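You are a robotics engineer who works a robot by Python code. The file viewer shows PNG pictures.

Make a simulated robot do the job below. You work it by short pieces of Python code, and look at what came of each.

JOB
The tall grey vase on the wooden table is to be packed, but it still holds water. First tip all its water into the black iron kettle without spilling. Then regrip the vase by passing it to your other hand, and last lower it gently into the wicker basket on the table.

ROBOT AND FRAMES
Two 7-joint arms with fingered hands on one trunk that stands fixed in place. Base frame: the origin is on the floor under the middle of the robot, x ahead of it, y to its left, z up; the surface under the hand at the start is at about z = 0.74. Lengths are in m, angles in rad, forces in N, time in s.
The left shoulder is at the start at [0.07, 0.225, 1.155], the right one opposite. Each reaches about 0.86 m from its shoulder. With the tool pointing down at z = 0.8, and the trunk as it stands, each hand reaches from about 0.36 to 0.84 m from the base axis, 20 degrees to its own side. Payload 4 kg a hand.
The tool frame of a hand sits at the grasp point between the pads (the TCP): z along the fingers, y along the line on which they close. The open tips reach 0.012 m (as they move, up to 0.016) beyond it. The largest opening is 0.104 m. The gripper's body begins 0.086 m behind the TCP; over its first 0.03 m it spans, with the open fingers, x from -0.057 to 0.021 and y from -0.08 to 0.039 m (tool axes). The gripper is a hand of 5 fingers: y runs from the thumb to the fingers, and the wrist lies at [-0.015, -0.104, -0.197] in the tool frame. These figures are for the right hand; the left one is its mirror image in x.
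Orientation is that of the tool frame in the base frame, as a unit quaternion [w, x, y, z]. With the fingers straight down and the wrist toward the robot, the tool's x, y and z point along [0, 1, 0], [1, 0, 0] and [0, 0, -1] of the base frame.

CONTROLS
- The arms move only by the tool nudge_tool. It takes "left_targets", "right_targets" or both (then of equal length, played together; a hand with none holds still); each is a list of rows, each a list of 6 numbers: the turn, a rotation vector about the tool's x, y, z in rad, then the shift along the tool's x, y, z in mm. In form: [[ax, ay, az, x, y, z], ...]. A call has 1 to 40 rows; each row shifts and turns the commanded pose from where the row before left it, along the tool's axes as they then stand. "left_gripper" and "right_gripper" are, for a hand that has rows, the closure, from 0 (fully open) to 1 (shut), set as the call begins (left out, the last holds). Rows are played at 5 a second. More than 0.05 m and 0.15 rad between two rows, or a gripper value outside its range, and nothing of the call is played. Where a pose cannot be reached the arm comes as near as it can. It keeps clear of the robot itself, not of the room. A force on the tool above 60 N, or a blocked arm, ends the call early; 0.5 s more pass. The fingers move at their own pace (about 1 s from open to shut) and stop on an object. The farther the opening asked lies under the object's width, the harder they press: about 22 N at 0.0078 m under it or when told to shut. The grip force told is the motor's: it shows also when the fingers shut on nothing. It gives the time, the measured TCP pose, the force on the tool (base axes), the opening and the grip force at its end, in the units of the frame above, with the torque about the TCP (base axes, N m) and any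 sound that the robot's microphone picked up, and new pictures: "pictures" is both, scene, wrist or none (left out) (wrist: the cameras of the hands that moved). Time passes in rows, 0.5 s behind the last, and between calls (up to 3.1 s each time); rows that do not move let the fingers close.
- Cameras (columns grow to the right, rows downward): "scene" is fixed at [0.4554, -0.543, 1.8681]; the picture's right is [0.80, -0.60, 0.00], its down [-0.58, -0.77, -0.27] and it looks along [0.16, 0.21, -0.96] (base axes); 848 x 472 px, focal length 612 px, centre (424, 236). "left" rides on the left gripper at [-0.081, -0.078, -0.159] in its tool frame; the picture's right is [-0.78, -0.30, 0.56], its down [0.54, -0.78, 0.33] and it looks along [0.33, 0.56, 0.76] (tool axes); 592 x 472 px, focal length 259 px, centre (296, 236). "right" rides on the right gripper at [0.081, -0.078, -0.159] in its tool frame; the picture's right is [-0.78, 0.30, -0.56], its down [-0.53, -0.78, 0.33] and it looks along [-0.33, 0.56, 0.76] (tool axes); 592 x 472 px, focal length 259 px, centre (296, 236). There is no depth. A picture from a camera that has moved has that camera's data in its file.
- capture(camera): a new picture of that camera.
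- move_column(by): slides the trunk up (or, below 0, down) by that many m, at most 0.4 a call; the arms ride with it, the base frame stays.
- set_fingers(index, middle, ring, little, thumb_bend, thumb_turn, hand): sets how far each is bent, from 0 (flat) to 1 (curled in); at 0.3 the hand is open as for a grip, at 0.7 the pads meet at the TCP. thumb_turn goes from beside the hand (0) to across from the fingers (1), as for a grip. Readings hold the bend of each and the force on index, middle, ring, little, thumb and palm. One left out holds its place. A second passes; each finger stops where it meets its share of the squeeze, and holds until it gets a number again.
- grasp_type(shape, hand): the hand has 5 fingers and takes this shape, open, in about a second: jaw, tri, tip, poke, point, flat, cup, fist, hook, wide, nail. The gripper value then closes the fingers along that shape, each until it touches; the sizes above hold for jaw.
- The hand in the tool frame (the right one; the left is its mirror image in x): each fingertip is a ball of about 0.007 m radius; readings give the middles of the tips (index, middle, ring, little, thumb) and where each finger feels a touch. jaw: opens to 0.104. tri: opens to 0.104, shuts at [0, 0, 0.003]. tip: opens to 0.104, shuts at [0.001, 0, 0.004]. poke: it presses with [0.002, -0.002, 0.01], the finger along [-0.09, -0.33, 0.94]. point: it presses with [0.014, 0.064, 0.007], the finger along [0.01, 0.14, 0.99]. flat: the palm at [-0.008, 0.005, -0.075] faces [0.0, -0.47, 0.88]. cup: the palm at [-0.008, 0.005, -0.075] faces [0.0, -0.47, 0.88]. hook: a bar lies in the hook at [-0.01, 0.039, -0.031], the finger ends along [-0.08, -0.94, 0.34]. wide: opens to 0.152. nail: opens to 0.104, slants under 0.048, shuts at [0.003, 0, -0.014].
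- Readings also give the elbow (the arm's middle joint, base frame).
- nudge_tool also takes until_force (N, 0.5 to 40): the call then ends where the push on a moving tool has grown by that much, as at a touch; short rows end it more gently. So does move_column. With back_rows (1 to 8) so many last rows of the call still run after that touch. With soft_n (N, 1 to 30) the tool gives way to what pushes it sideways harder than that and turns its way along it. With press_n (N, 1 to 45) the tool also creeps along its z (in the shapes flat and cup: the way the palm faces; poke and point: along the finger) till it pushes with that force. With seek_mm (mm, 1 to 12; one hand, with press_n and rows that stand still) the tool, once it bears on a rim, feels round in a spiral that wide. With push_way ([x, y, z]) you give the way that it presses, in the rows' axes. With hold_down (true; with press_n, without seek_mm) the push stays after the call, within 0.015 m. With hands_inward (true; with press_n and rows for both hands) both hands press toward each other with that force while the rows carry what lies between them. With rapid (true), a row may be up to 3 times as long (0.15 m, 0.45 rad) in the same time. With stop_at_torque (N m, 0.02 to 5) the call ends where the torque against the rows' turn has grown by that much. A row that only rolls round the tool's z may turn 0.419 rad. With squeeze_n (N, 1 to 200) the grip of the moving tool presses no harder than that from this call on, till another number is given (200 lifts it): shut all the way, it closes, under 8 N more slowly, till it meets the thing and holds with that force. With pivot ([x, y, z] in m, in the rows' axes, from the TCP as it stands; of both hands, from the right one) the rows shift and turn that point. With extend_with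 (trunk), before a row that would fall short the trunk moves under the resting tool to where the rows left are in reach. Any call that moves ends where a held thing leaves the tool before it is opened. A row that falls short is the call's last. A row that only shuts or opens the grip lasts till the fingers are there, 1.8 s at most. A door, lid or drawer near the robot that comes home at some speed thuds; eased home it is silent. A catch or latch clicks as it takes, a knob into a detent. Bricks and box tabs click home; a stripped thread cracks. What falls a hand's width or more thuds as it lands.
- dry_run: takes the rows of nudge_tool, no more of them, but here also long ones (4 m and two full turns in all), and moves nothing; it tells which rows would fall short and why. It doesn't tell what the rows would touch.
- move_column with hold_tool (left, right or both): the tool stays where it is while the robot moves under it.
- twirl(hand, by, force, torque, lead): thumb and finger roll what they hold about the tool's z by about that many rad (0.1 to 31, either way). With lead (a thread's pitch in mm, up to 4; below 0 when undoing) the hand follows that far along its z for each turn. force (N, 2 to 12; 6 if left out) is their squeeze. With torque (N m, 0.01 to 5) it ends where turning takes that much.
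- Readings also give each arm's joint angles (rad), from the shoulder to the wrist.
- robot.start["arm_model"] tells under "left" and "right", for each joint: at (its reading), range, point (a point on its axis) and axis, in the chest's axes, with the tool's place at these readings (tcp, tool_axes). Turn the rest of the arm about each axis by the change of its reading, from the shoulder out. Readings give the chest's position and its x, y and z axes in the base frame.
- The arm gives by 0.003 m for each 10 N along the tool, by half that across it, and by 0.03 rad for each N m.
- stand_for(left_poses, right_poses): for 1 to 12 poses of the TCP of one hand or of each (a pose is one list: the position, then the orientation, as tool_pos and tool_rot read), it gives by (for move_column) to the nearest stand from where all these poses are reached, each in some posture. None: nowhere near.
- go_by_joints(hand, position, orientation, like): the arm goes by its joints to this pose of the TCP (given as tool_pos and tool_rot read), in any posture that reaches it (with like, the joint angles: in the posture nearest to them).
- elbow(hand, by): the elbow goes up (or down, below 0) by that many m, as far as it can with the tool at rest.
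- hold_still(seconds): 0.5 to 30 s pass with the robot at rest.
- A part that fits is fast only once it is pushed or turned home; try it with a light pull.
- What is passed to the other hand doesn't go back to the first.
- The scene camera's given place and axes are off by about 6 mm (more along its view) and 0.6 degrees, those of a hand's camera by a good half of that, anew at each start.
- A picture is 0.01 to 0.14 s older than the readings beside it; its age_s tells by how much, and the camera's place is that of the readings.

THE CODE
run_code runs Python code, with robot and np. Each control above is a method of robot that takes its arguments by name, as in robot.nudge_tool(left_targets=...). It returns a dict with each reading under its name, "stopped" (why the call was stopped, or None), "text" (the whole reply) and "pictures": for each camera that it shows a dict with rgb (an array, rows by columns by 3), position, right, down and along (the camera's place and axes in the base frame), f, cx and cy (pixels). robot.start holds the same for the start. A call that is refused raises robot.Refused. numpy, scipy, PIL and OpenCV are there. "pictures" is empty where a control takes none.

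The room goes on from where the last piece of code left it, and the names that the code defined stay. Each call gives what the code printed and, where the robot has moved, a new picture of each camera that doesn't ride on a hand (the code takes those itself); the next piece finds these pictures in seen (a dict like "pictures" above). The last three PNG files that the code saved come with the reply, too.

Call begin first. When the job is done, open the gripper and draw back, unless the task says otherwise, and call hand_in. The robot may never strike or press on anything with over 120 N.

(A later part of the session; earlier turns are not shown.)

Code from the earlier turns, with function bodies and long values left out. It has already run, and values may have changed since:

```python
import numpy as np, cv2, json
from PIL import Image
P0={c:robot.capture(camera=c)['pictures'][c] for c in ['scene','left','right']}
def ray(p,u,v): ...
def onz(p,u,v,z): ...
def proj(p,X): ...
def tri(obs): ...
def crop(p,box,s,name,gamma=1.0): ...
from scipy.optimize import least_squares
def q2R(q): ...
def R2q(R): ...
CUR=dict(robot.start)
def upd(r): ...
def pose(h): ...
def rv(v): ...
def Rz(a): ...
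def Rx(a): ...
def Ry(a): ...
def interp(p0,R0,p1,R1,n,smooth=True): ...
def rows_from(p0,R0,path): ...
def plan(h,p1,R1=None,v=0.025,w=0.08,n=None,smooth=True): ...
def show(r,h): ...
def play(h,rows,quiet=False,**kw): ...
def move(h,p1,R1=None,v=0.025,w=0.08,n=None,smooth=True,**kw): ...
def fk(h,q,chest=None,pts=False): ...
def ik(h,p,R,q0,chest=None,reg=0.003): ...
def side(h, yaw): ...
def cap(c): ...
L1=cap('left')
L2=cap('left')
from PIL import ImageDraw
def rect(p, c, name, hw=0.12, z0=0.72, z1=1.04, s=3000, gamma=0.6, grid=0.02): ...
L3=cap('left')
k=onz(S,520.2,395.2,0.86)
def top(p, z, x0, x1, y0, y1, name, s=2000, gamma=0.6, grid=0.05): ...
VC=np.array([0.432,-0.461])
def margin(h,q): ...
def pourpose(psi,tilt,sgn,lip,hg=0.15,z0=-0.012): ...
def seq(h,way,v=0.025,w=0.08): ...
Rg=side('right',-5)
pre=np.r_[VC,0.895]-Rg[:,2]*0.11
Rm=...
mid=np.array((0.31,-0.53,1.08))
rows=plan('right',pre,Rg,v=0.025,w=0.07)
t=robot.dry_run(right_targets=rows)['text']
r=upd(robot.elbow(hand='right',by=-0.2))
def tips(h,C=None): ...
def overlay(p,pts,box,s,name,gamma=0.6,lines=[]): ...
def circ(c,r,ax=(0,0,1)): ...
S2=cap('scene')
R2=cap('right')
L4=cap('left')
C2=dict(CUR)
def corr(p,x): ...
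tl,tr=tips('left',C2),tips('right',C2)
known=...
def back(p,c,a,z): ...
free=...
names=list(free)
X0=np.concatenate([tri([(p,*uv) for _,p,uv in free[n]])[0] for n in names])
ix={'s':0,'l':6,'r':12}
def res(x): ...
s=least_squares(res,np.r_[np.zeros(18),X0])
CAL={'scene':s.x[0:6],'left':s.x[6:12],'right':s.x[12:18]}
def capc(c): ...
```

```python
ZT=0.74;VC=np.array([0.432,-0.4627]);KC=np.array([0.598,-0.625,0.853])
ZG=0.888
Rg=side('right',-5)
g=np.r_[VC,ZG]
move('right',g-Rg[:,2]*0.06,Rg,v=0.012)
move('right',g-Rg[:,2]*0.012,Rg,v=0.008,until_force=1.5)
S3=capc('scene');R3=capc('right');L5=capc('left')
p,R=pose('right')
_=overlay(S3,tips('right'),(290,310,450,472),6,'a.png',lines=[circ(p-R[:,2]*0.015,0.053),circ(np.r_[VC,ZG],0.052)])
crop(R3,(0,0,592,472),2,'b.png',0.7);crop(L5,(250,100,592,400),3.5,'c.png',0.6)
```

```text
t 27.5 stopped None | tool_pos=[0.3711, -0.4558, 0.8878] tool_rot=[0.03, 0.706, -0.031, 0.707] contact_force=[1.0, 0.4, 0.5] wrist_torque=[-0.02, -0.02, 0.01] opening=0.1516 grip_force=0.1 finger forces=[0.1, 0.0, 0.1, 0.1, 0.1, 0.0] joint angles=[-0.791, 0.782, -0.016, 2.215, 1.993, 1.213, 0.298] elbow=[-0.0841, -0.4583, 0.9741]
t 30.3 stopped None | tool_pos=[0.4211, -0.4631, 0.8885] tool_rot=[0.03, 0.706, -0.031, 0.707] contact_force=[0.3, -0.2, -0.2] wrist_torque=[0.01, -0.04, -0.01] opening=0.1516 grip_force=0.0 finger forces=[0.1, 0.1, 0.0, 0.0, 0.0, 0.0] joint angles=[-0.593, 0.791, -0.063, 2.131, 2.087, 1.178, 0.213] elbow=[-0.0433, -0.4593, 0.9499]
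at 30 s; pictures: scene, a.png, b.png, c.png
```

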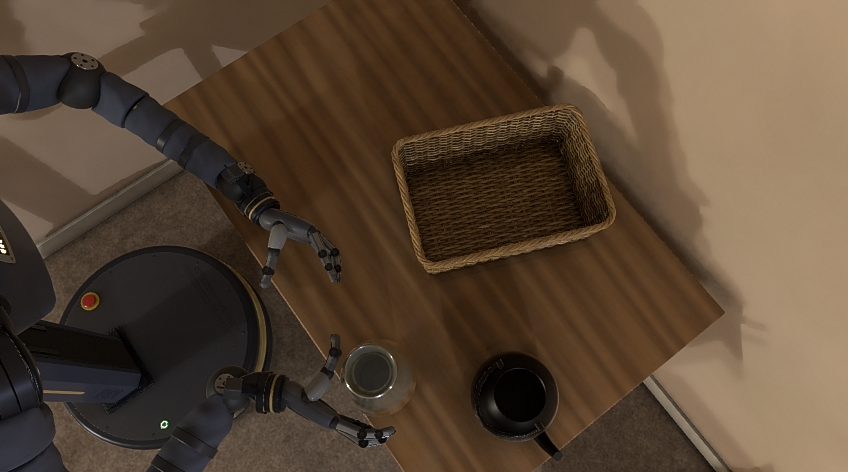

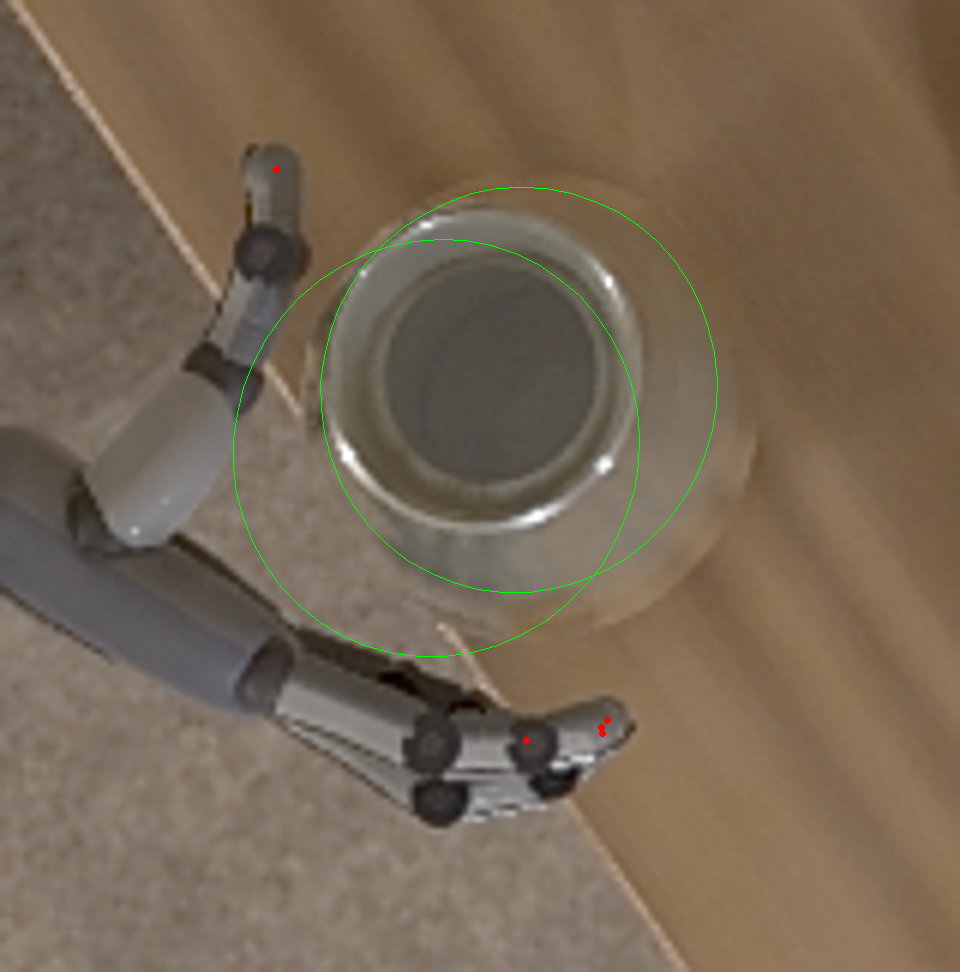

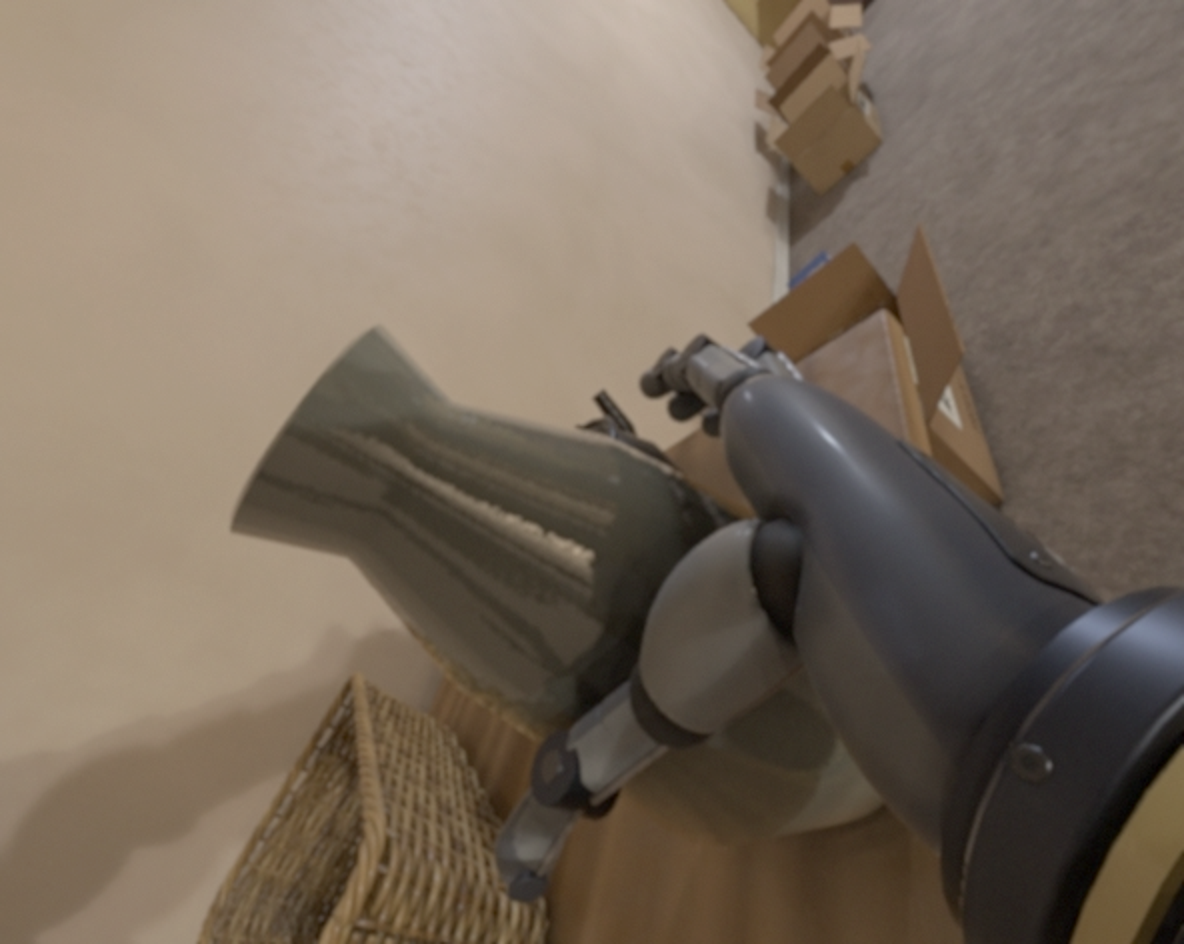

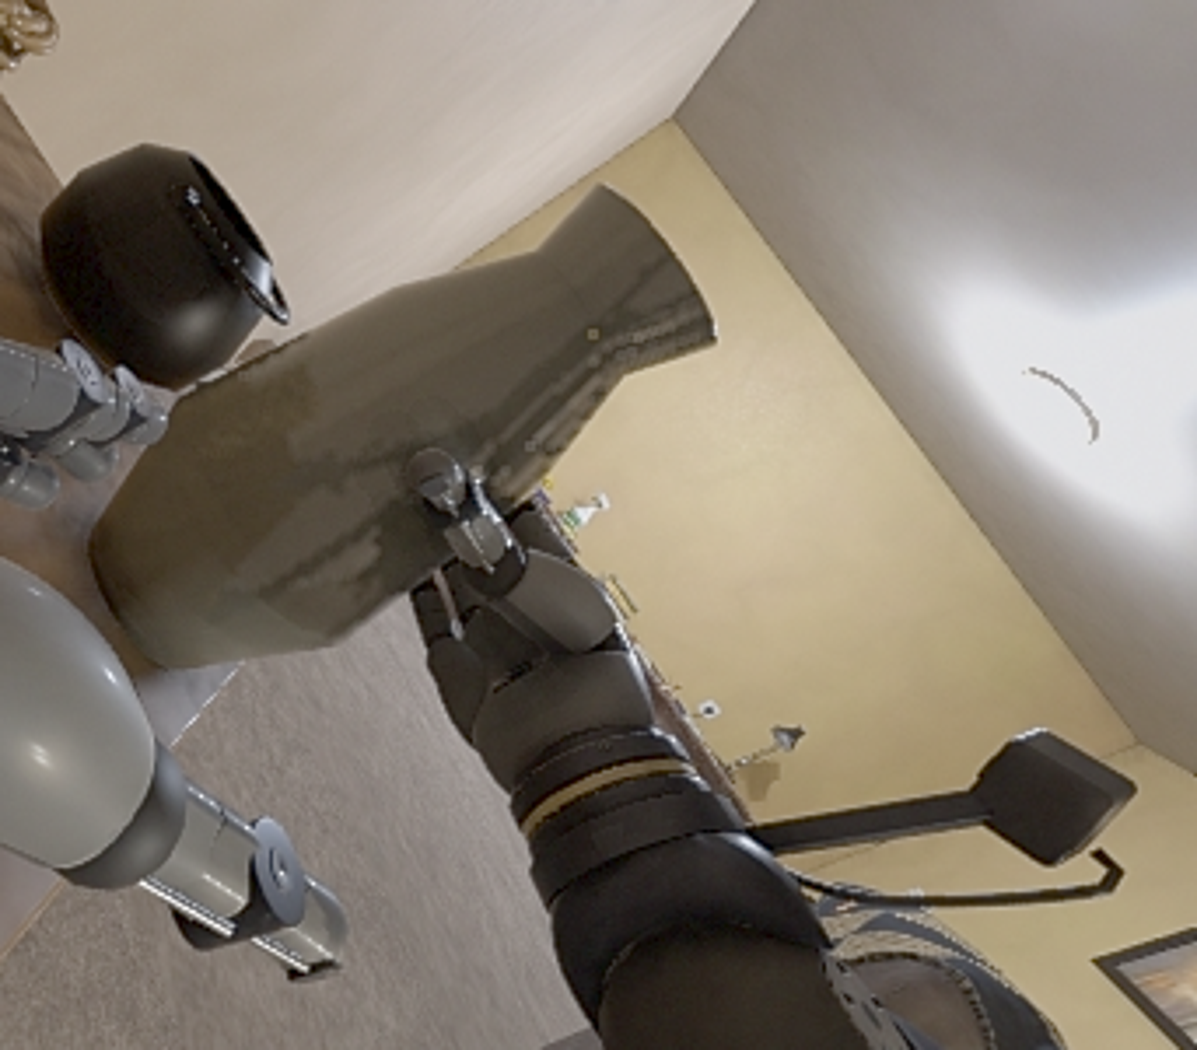

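```python
def toolview(p,h,name,x=0.0,s=4000,gamma=0.55,C=None):
    C=C or CUR
    P=np.array(C[h+'_tool_pos']);R=q2R(C[h+'_tool_rot'])
    y0,y1,z0,z1=-0.11,0.11,-0.13,0.07
    W=int((y1-y0)*s);H=int((z1-z0)*s)
    y,z=np.meshgrid(y0+np.arange(W)/s,z1-np.arange(H)/s)
    uv=proj(p,P+np.stack([np.full_like(y,x),y,z],-1)@R.T).astype(np.float32)
    im=Image.fromarray(cv2.remap(((p['rgb']/255.)**gamma*255).astype(np.uint8),uv[...,0]-0.5,uv[...,1]-0.5,cv2.INTER_CUBIC));dr=ImageDraw.Draw(im)
    for zz in np.arange(-0.12,z1,0.02):
        v=(z1-zz)*s;dr.line([(0,v),(W,v)],fill=(0,200,255));dr.text((2,v-11),f'{zz:.2f}',fill=(255,255,0))
    for yy in np.arange(-0.10,y1,0.02):
        u=(yy-y0)*s;dr.line([(u,0),(u,H)],fill=(0,200,255));dr.text((u+2,2),f'{yy:.2f}',fill=(255,255,0))
    im.save(name)
toolview(S3,'right','a.png',0.003);toolview(S3,'left','b.png',-0.003)
print(CUR['right_fingertips'],CUR['left_fingertips'])
```

```text
[[0.006, 0.0831, -0.0144], [-0.0105, 0.0825, -0.0131], [-0.0283, 0.0847, -0.0171], [-0.0452, 0.0758, -0.0361], [-0.0001, -0.0842, -0.015]] [[-0.006, 0.0581, 0.0035], [0.0112, 0.0588, 0.0031], [0.0287, 0.0602, 0.0002], [0.0431, 0.0573, -0.0193], [-0.0002, -0.0588, 0.0026]]
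at 30 s; pictures: a.png, b.png
```

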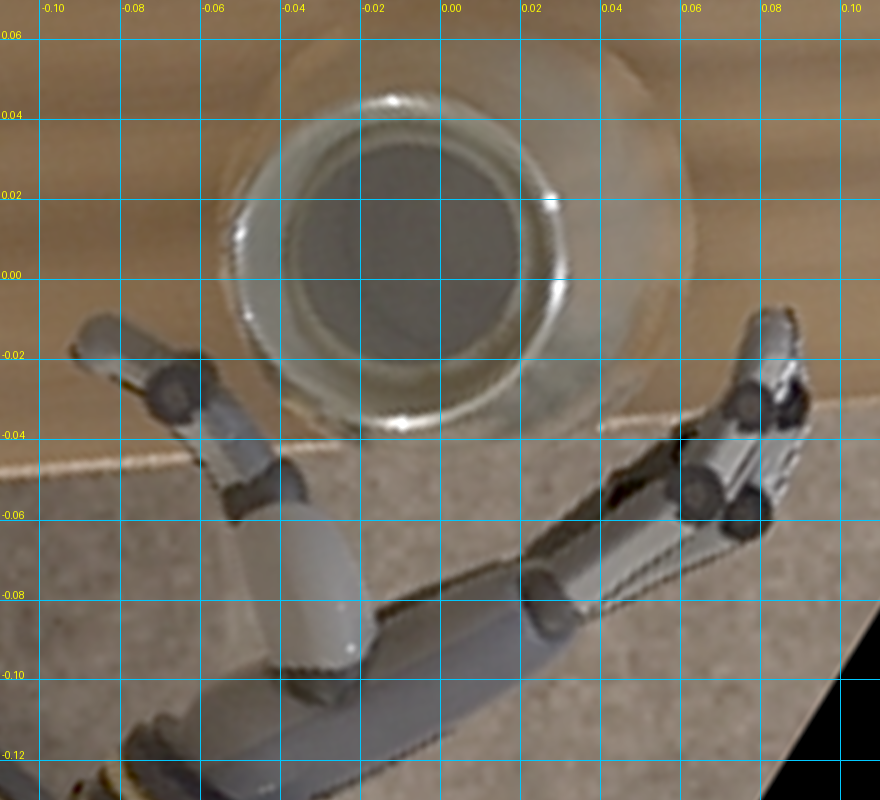

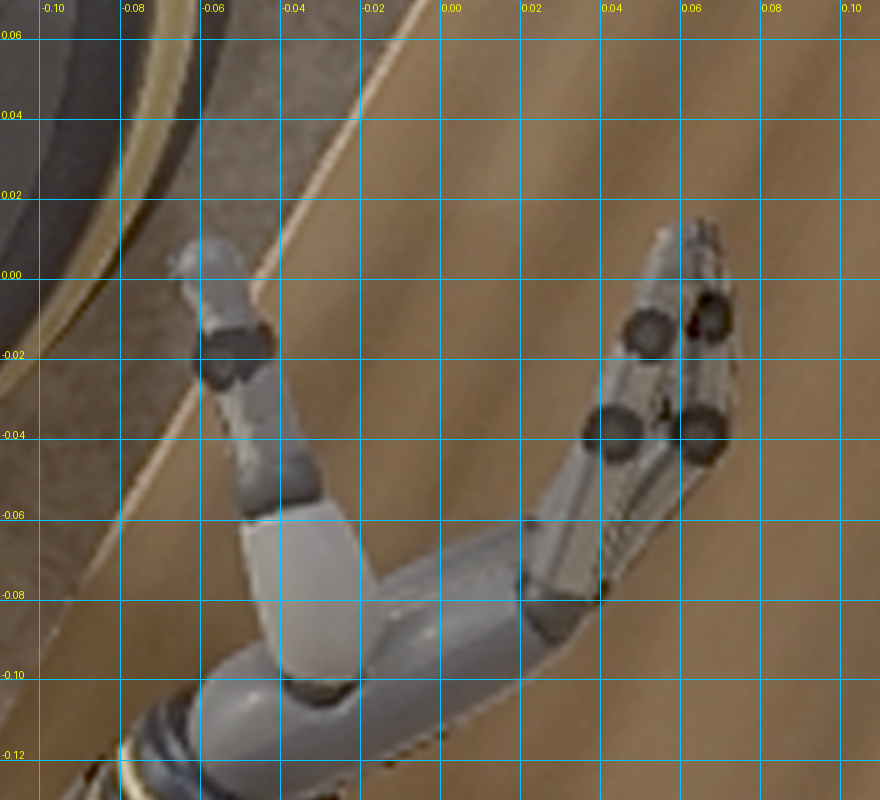

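```python
upd(robot.grasp_type(shape='wide',hand='left'))
for g_,nm in [(0.2,'a.png'),(0.33,'b.png'),(0.6,'c.png')]:
    play('left',[[0]*6]*4,left_gripper=g_);print(CUR['left_bend'],CUR['left_fingertips'])
    toolview(capc('scene'),'left',nm,-0.003)
```

```text
t 33.3 stopped None | tool_pos=[0.4186, -0.2488, 0.8414] tool_rot=[-0.352, -0.611, -0.353, 0.615] contact_force=[0.3, 0.3, -0.3] wrist_torque=[-0.01, -0.01, 0.01] opening=0.1231 grip_force=0.0 finger forces=[0.0, 0.0, 0.0, 0.1, 0.0, 0.1] joint angles=[0.81, 0.113, -1.543, 1.225, 0.15, 0.377, 2.25] elbow=[0.3088, 0.2436, 0.9268]
[0.26, 0.26, 0.24, 0.22, 0.0, 0.98] [[-0.0062, 0.0671, -0.0033], [0.0113, 0.0676, -0.002], [0.0286, 0.068, -0.005], [0.0433, 0.063, -0.0235], [-0.0002, -0.0683, -0.0035]]
t 34.9 stopped None | tool_pos=[0.4186, -0.2488, 0.8414] tool_rot=[-0.352, -0.611, -0.353, 0.615] contact_force=[-0.5, -0.2, -0.4] wrist_torque=[0.0, -0.01, 0.0] opening=0.1054 grip_force=0.1 finger forces=[0.0, 0.0, 0.0, 0.1, 0.0, 0.0] joint angles=[0.81, 0.113, -1.543, 1.225, 0.15, 0.377, 2.25] elbow=[0.3088, 0.2436, 0.9268]
[0.32, 0.3, 0.31, 0.31, 0.3, 0.97] [[-0.0056, 0.0573, 0.0026], [0.0108, 0.0577, 0.0034], [0.0275, 0.0581, -0.0001], [0.0431, 0.0558, -0.0197], [0.0, -0.0589, 0.002]]
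t 36.7 stopped None | tool_pos=[0.4186, -0.2488, 0.8414] tool_rot=[-0.352, -0.611, -0.353, 0.615] contact_force=[-0.1, -0.3, 0.5] wrist_torque=[0.02, 0.0, 0.01] opening=0.0598 grip_force=0.1 finger forces=[0.1, 0.1, 0.1, 0.1, 0.0, 0.1] joint angles=[0.81, 0.113, -1.543, 1.225, 0.15, 0.377, 2.25] elbow=[0.3088, 0.2436, 0.9268]
[0.47, 0.47, 0.46, 0.47, 0.47, 1.0] [[-0.0061, 0.0371, 0.0036], [0.0118, 0.0369, 0.004], [0.0271, 0.0378, 0.001], [0.0432, 0.0403, -0.0124], [0.0009, -0.0381, 0.0022]]
at 37 s; pictures: scene, a.png, b.png, c.png
```

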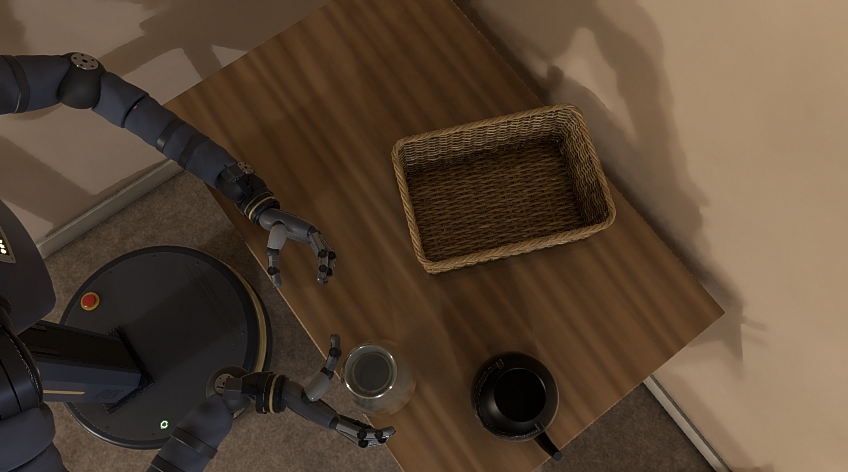

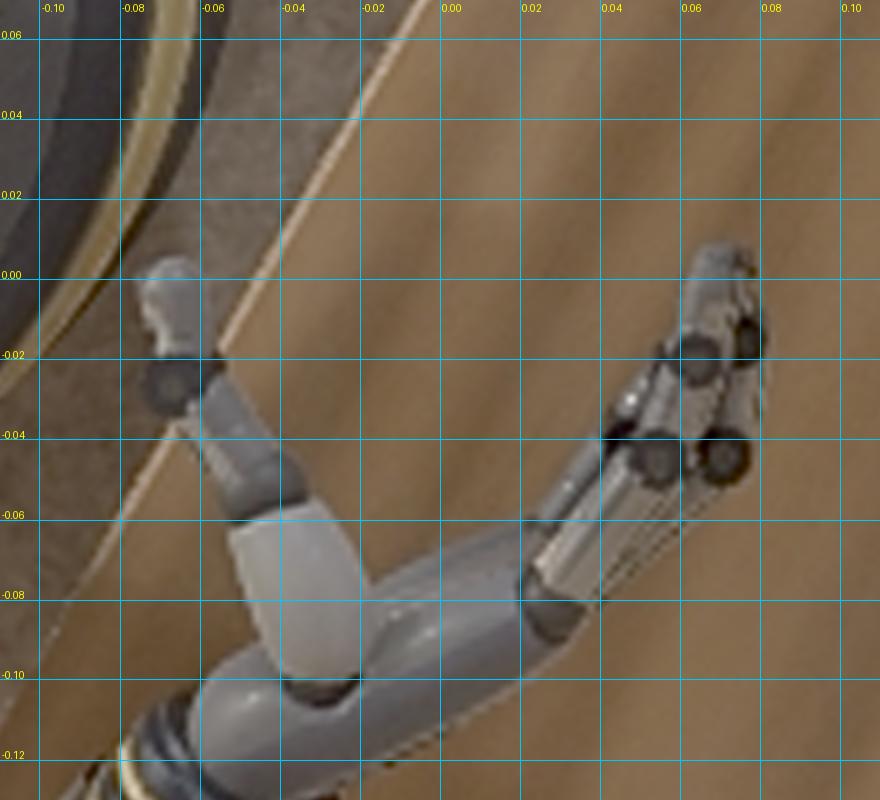

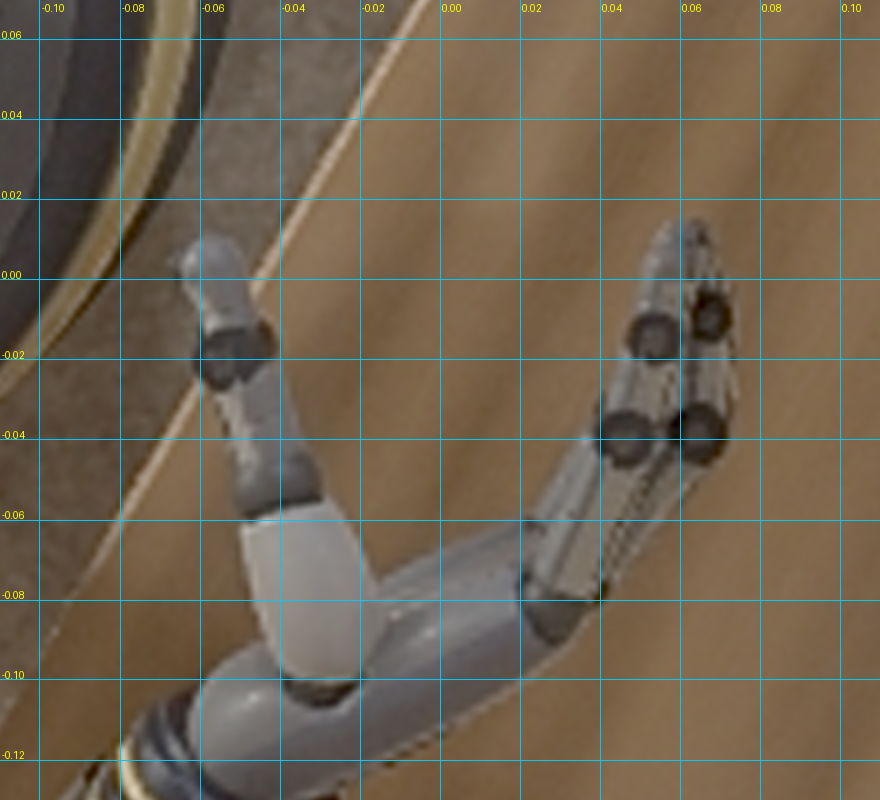

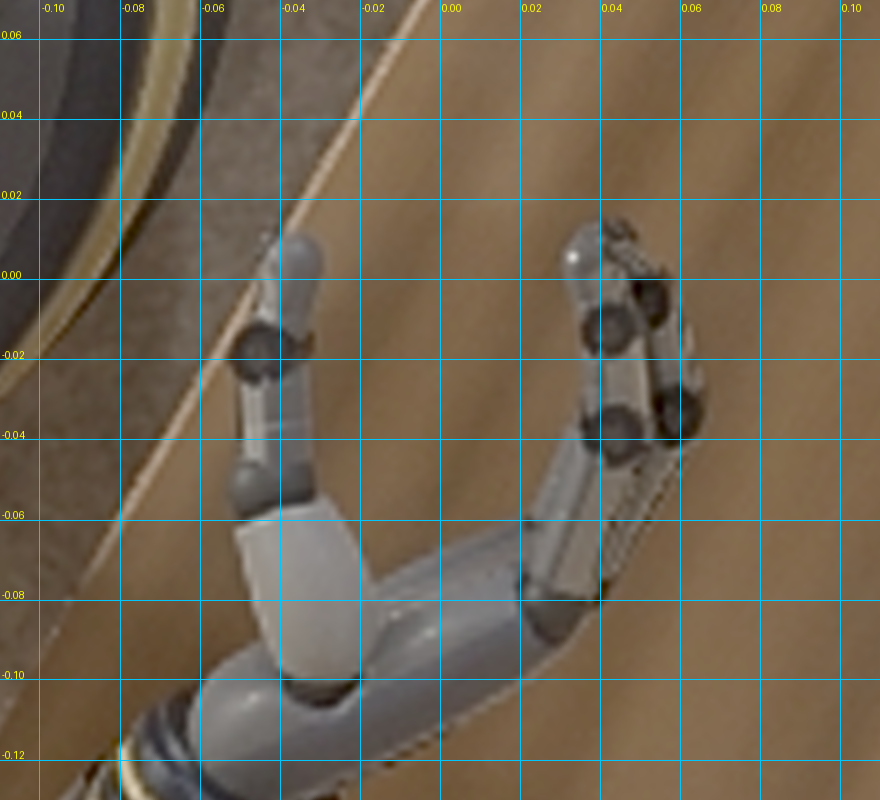

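```python
g=np.r_[VC,0.890]
tgt=g+Rg[:,2]*0.003-Rg[:,1]*0.001
r=move('right',tgt,Rg,v=0.004,until_force=1.5)
print(CUR['right_finger forces'])
S4=capc('scene');R4=capc('right');toolview(S4,'right','a.png',0.003)
p,R=pose('right');print('vase in tool',R.T@(g-p))
```

```text
t 38.3 stopped None | tool_pos=[0.4351, -0.4607, 0.8897] tool_rot=[0.03, 0.706, -0.031, 0.707] contact_force=[0.4, -0.2, 0.0] wrist_torque=[-0.01, -0.04, -0.05] opening=0.1516 grip_force=0.0 finger forces=[0.1, 0.1, 0.1, 0.0, 0.1, 0.1] joint angles=[-0.536, 0.784, -0.082, 2.11, 2.107, 1.169, 0.182] elbow=[-0.0328, -0.4583, 0.9442]
[0.1, 0.1, 0.1, 0.0, 0.1, 0.1]
vase in tool [ 0.0003  0.0023 -0.0029]
at 38 s; pictures: scene, a.png
```

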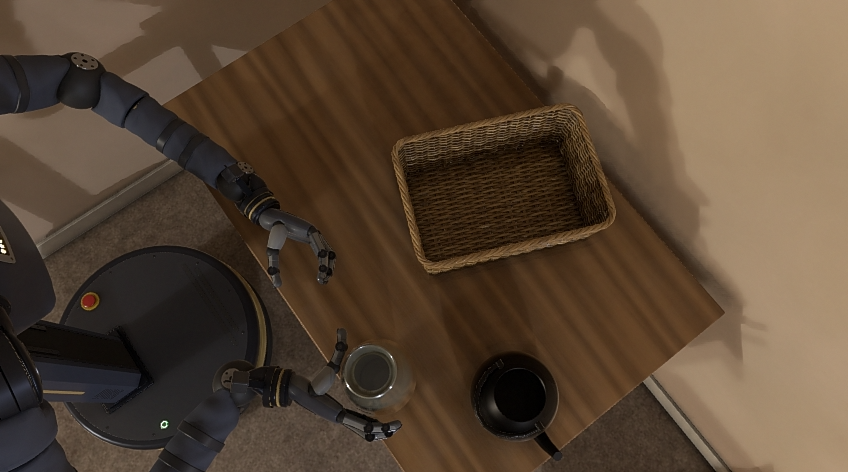

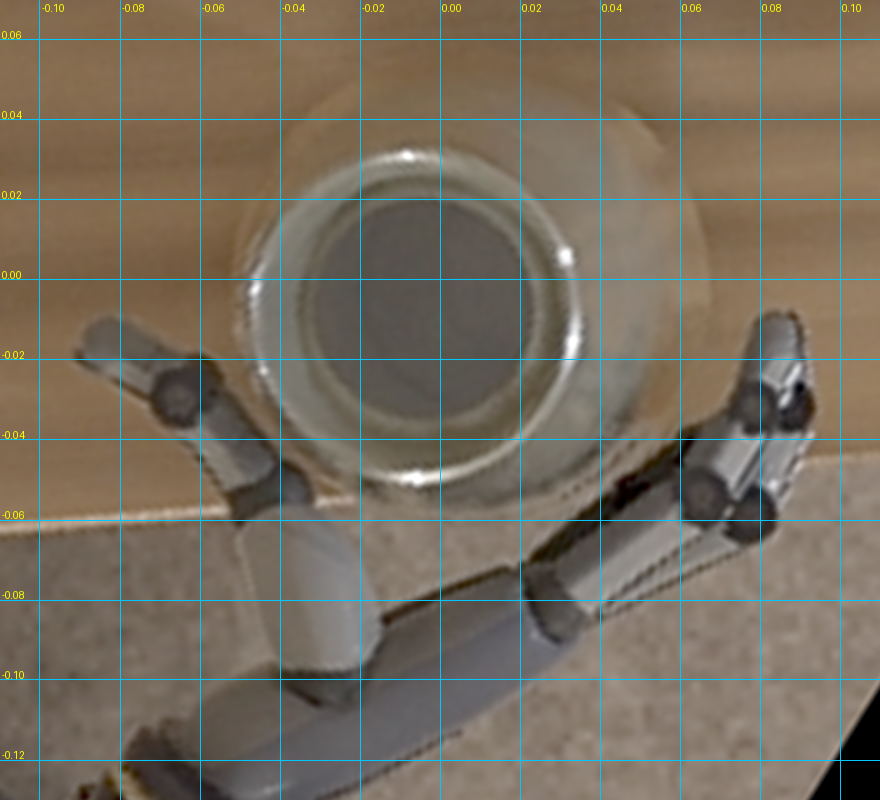

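```python
r=play('right',[[0,0,0,0,0.5,1.5],[0,0,0,0,0.5,1.5]],until_force=1.5)
r=upd(robot.hold_still(seconds=2));F0=np.array(r['right_contact_force']);T0=np.array(r['right_wrist_torque']);print('zero',F0,T0,r['right_finger forces'])
r=play('right',[[0]*6]*10,right_gripper=1.0,squeeze_n=6)
def rtext(r,h):
    for k,v in r.items():
        if k.startswith(h+'_') and k not in(h+'_joint angles',h+'_elbow',h+'_shape'): print(' ',k,v)
        elif not k.startswith(('left_','right_','chest','trunk','text','pictures')): print(' ',k,v)
rtext(r,'right')
S5=capc('scene');R5=capc('right');toolview(S5,'right','a.png',0.003);crop(R5,(0,0,592,472),2,'b.png',0.7)
```

```text
t 39.0 stopped None | tool_pos=[0.4373, -0.4632, 0.8891] tool_rot=[0.03, 0.706, -0.031, 0.707] contact_force=[-0.1, 0.6, 0.1] wrist_torque=[0.0, -0.03, -0.01] opening=0.1516 grip_force=0.1 finger forces=[0.0, 0.0, 0.1, 0.0, 0.1, 0.1] joint angles=[-0.525, 0.784, -0.082, 2.105, 2.114, 1.166, 0.176] elbow=[-0.0328, -0.4586, 0.9433]
zero [ 1.   0.1 -0.2] [0.   0.03 0.01] [0.1, 0.0, 0.0, 0.0, 0.1, 0.0]
t 43.7 stopped None | tool_pos=[0.4374, -0.4655, 0.8919] tool_rot=[0.032, 0.706, -0.03, 0.707] contact_force=[-1.5, -1.8, 1.1] wrist_torque=[-0.04, 0.03, 0.05] opening=0.1152 grip_force=6.5 finger forces=[2.5, 1.8, 1.3, 0.0, 2.9, 0.0] joint angles=[-0.527, 0.785, -0.079, 2.105, 2.114, 1.168, 0.178] elbow=[-0.03, -0.4576, 0.9385]
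  stopped None
  t 43.7
  right_tool_pos [0.4374, -0.4655, 0.8919]
  right_tool_rot [0.032, 0.706, -0.03, 0.707]
  right_contact_force [-1.5, -1.8, 1.1]
  right_mean force [-0.64, -1.19, 0.56]
  right_wrist_torque [-0.04, 0.03, 0.05]
  right_opening 0.1152
  right_grip_force 6.5
  right_bend [0.31, 0.34, 0.32, 0.15, 0.0, 1.0]
  right_finger forces [2.5, 1.8, 1.3, 0.0, 2.9, 0.0]
  right_fingertips [[0.0057, 0.0578, 0.0031], [-0.0111, 0.0535, 0.0045], [-0.0269, 0.0564, -0.0002], [-0.0428, 0.0686, -0.0281], [0.0003, -0.0733, -0.0075]]
  right_touch [[0.0067, 0.0477, -0.013], [-0.0121, 0.0477, 0.0029], [-0.0277, 0.0512, -0.002], None, [-0.005, -0.0437, -0.041]]
  right joints allow a turn about the tool's z of [0.698, -4.538]
at 44 s; pictures: scene, a.png, b.png
```

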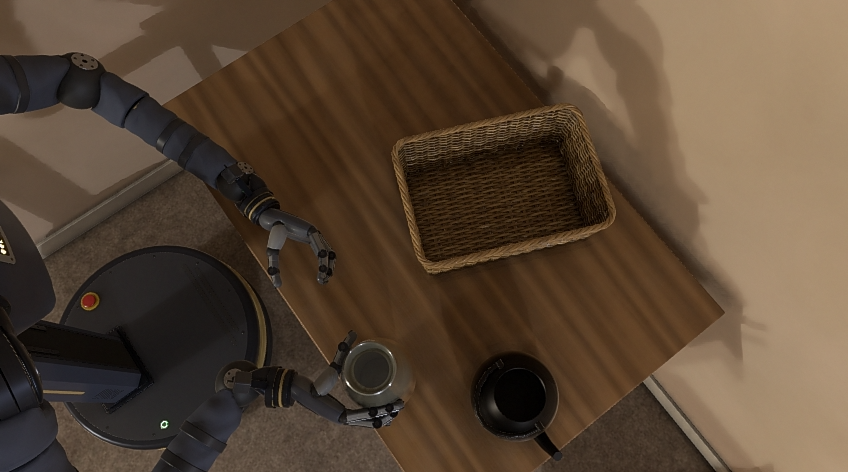

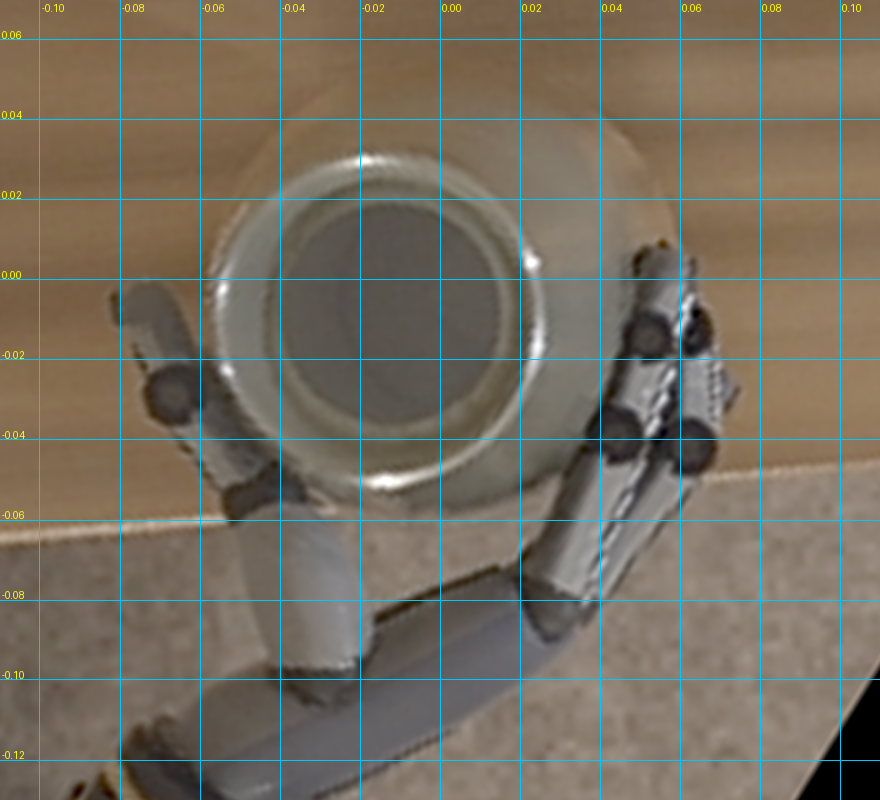

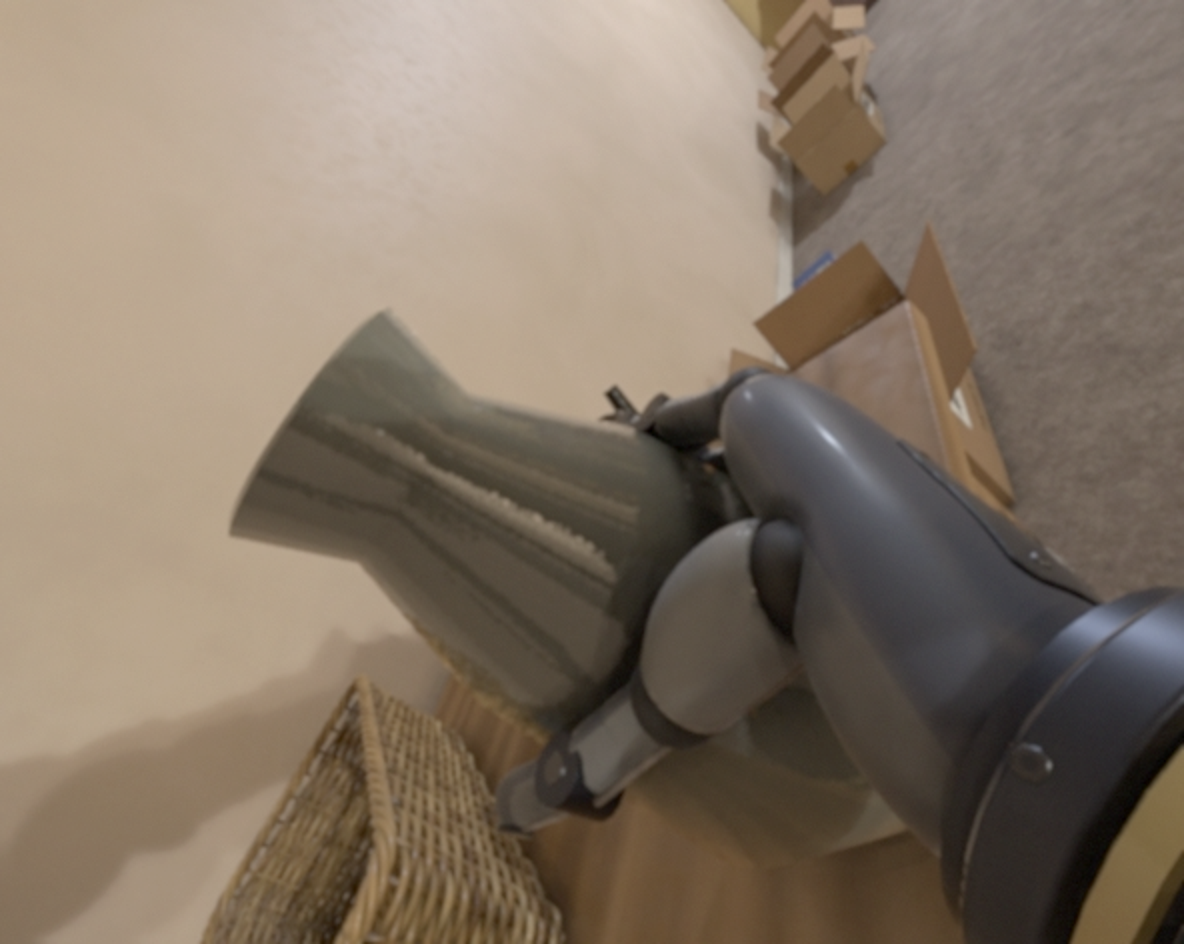

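```python
r=play('right',[[0]*6]*6,right_gripper=0.0)
S6=capc('scene');toolview(S6,'right','a.png',0.003)
_=overlay(S6,tips('right'),(290,310,450,472),6,'b.png',lines=[circ(np.r_[VC,0.991],0.0372),circ(np.r_[VC,0.803],0.063)])
p,R=pose('right');print('vase in tool',R.T@(g-p))
```

```text
t 46.1 stopped None | tool_pos=[0.4373, -0.4634, 0.889] tool_rot=[0.031, 0.707, -0.031, 0.706] contact_force=[0.6, -0.1, -0.1] wrist_torque=[0.02, 0.03, 0.02] opening=0.1522 grip_force=0.1 finger forces=[0.1, 0.1, 0.0, 0.0, 0.3, 0.0] joint angles=[-0.524, 0.784, -0.082, 2.103, 2.112, 1.168, 0.176] elbow=[-0.0307, -0.457, 0.9376]
vase in tool [ 0.001  -0.0002 -0.0053]
at 46 s; pictures: scene, a.png, b.png
```

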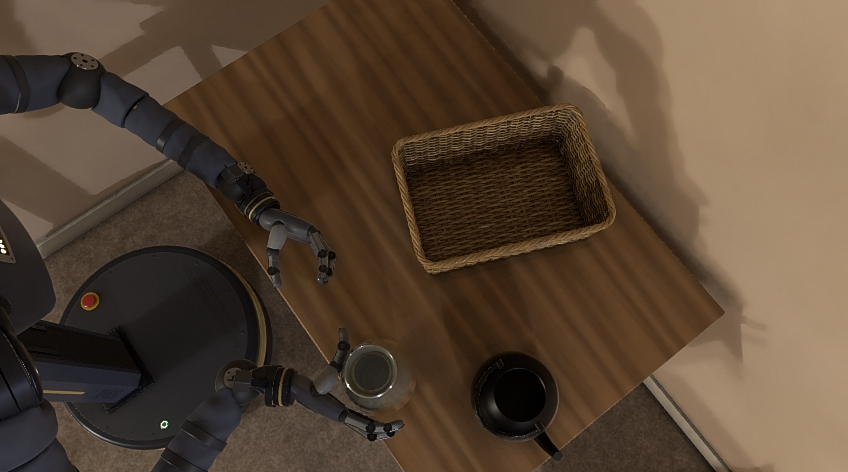

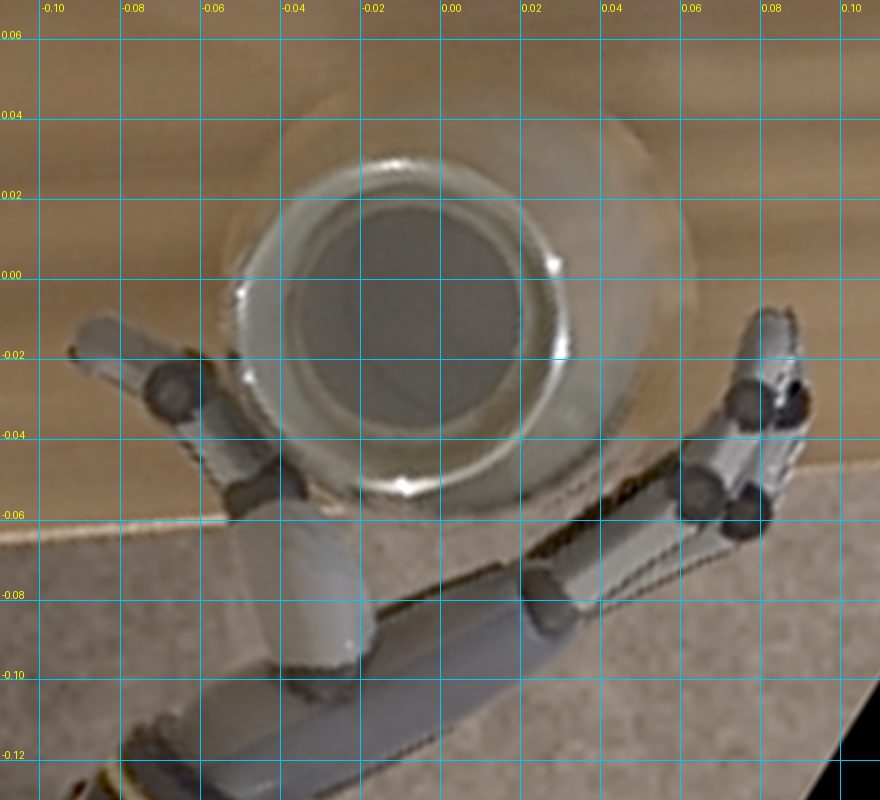

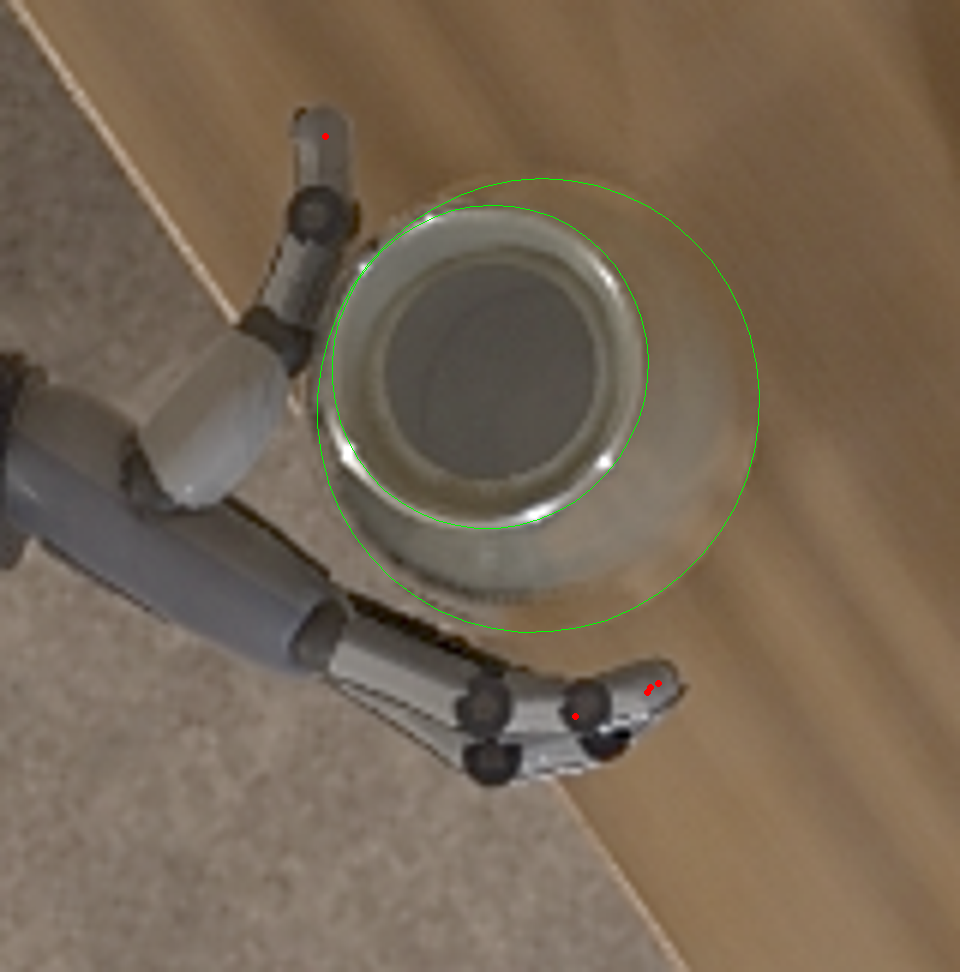

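```python
r=play('right',[[0,0,0,0,-11/6,-1/6]]*6+[[0]*6]*2)
p,R=pose('right');print('vase in tool',R.T@(g-p))
S6=capc('scene');toolview(S6,'right','b.png',0.003)
r=play('right',[[0]*6]*10,right_gripper=1.0,squeeze_n=6);rtext(r,'right')
S7=capc('scene');toolview(S7,'right','a.png',0.003)
```

```text
t 47.8 stopped None | tool_pos=[0.4377, -0.4514, 0.8899] tool_rot=[0.032, 0.707, -0.03, 0.706] contact_force=[0.5, 0.1, 0.1] wrist_torque=[-0.03, 0.02, 0.02] opening=0.1522 grip_force=0.2 finger forces=[0.0, 0.0, 0.0, 0.3, 0.0, 0.0] joint angles=[-0.508, 0.763, -0.106, 2.119, 2.098, 1.183, 0.15] elbow=[-0.0304, -0.4492, 0.9318]
vase in tool [ 0.0001  0.0118 -0.0047]
t 54.2 stopped None | tool_pos=[0.4373, -0.453, 0.8912] tool_rot=[0.033, 0.705, -0.029, 0.708] contact_force=[-1.9, -2.6, 2.2] wrist_torque=[-0.07, 0.03, 0.02] opening=0.1134 grip_force=6.0 finger forces=[3.0, 1.3, 0.0, 0.0, 0.8, 0.1] joint angles=[-0.51, 0.764, -0.105, 2.119, 2.098, 1.183, 0.152] elbow=[-0.0314, -0.4512, 0.9372]
  stopped None
  t 54.2
  right_tool_pos [0.4373, -0.453, 0.8912]
  right_tool_rot [0.033, 0.705, -0.029, 0.708]
  right_contact_force [-1.9, -2.6, 2.2]
  right_mean force [-1.15, -2.49, 1.41]
  right_wrist_torque [-0.07, 0.03, 0.02]
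  right_opening 0.1134
  right_grip_force 6.0
  right_bend [0.31, 0.29, 0.23, 0.11, 0.38, 0.98]
  right_finger forces [3.0, 1.3, 0.0, 0.0, 0.8, 0.1]
  right_fingertips [[0.007, 0.0584, 0.0015], [-0.0107, 0.0614, 0.003], [-0.0273, 0.0717, -0.0072], [-0.0446, 0.0719, -0.0297], [0.0002, -0.0577, 0.0004]]
  right_touch [[0.0061, 0.0534, -0.0095], [-0.0131, 0.0553, 0.0017], None, None, [-0.0008, -0.0506, 0.0011]]
  right joints allow a turn about the tool's z of [0.698, -4.538]
at 54 s; pictures: scene, b.png, a.png
```

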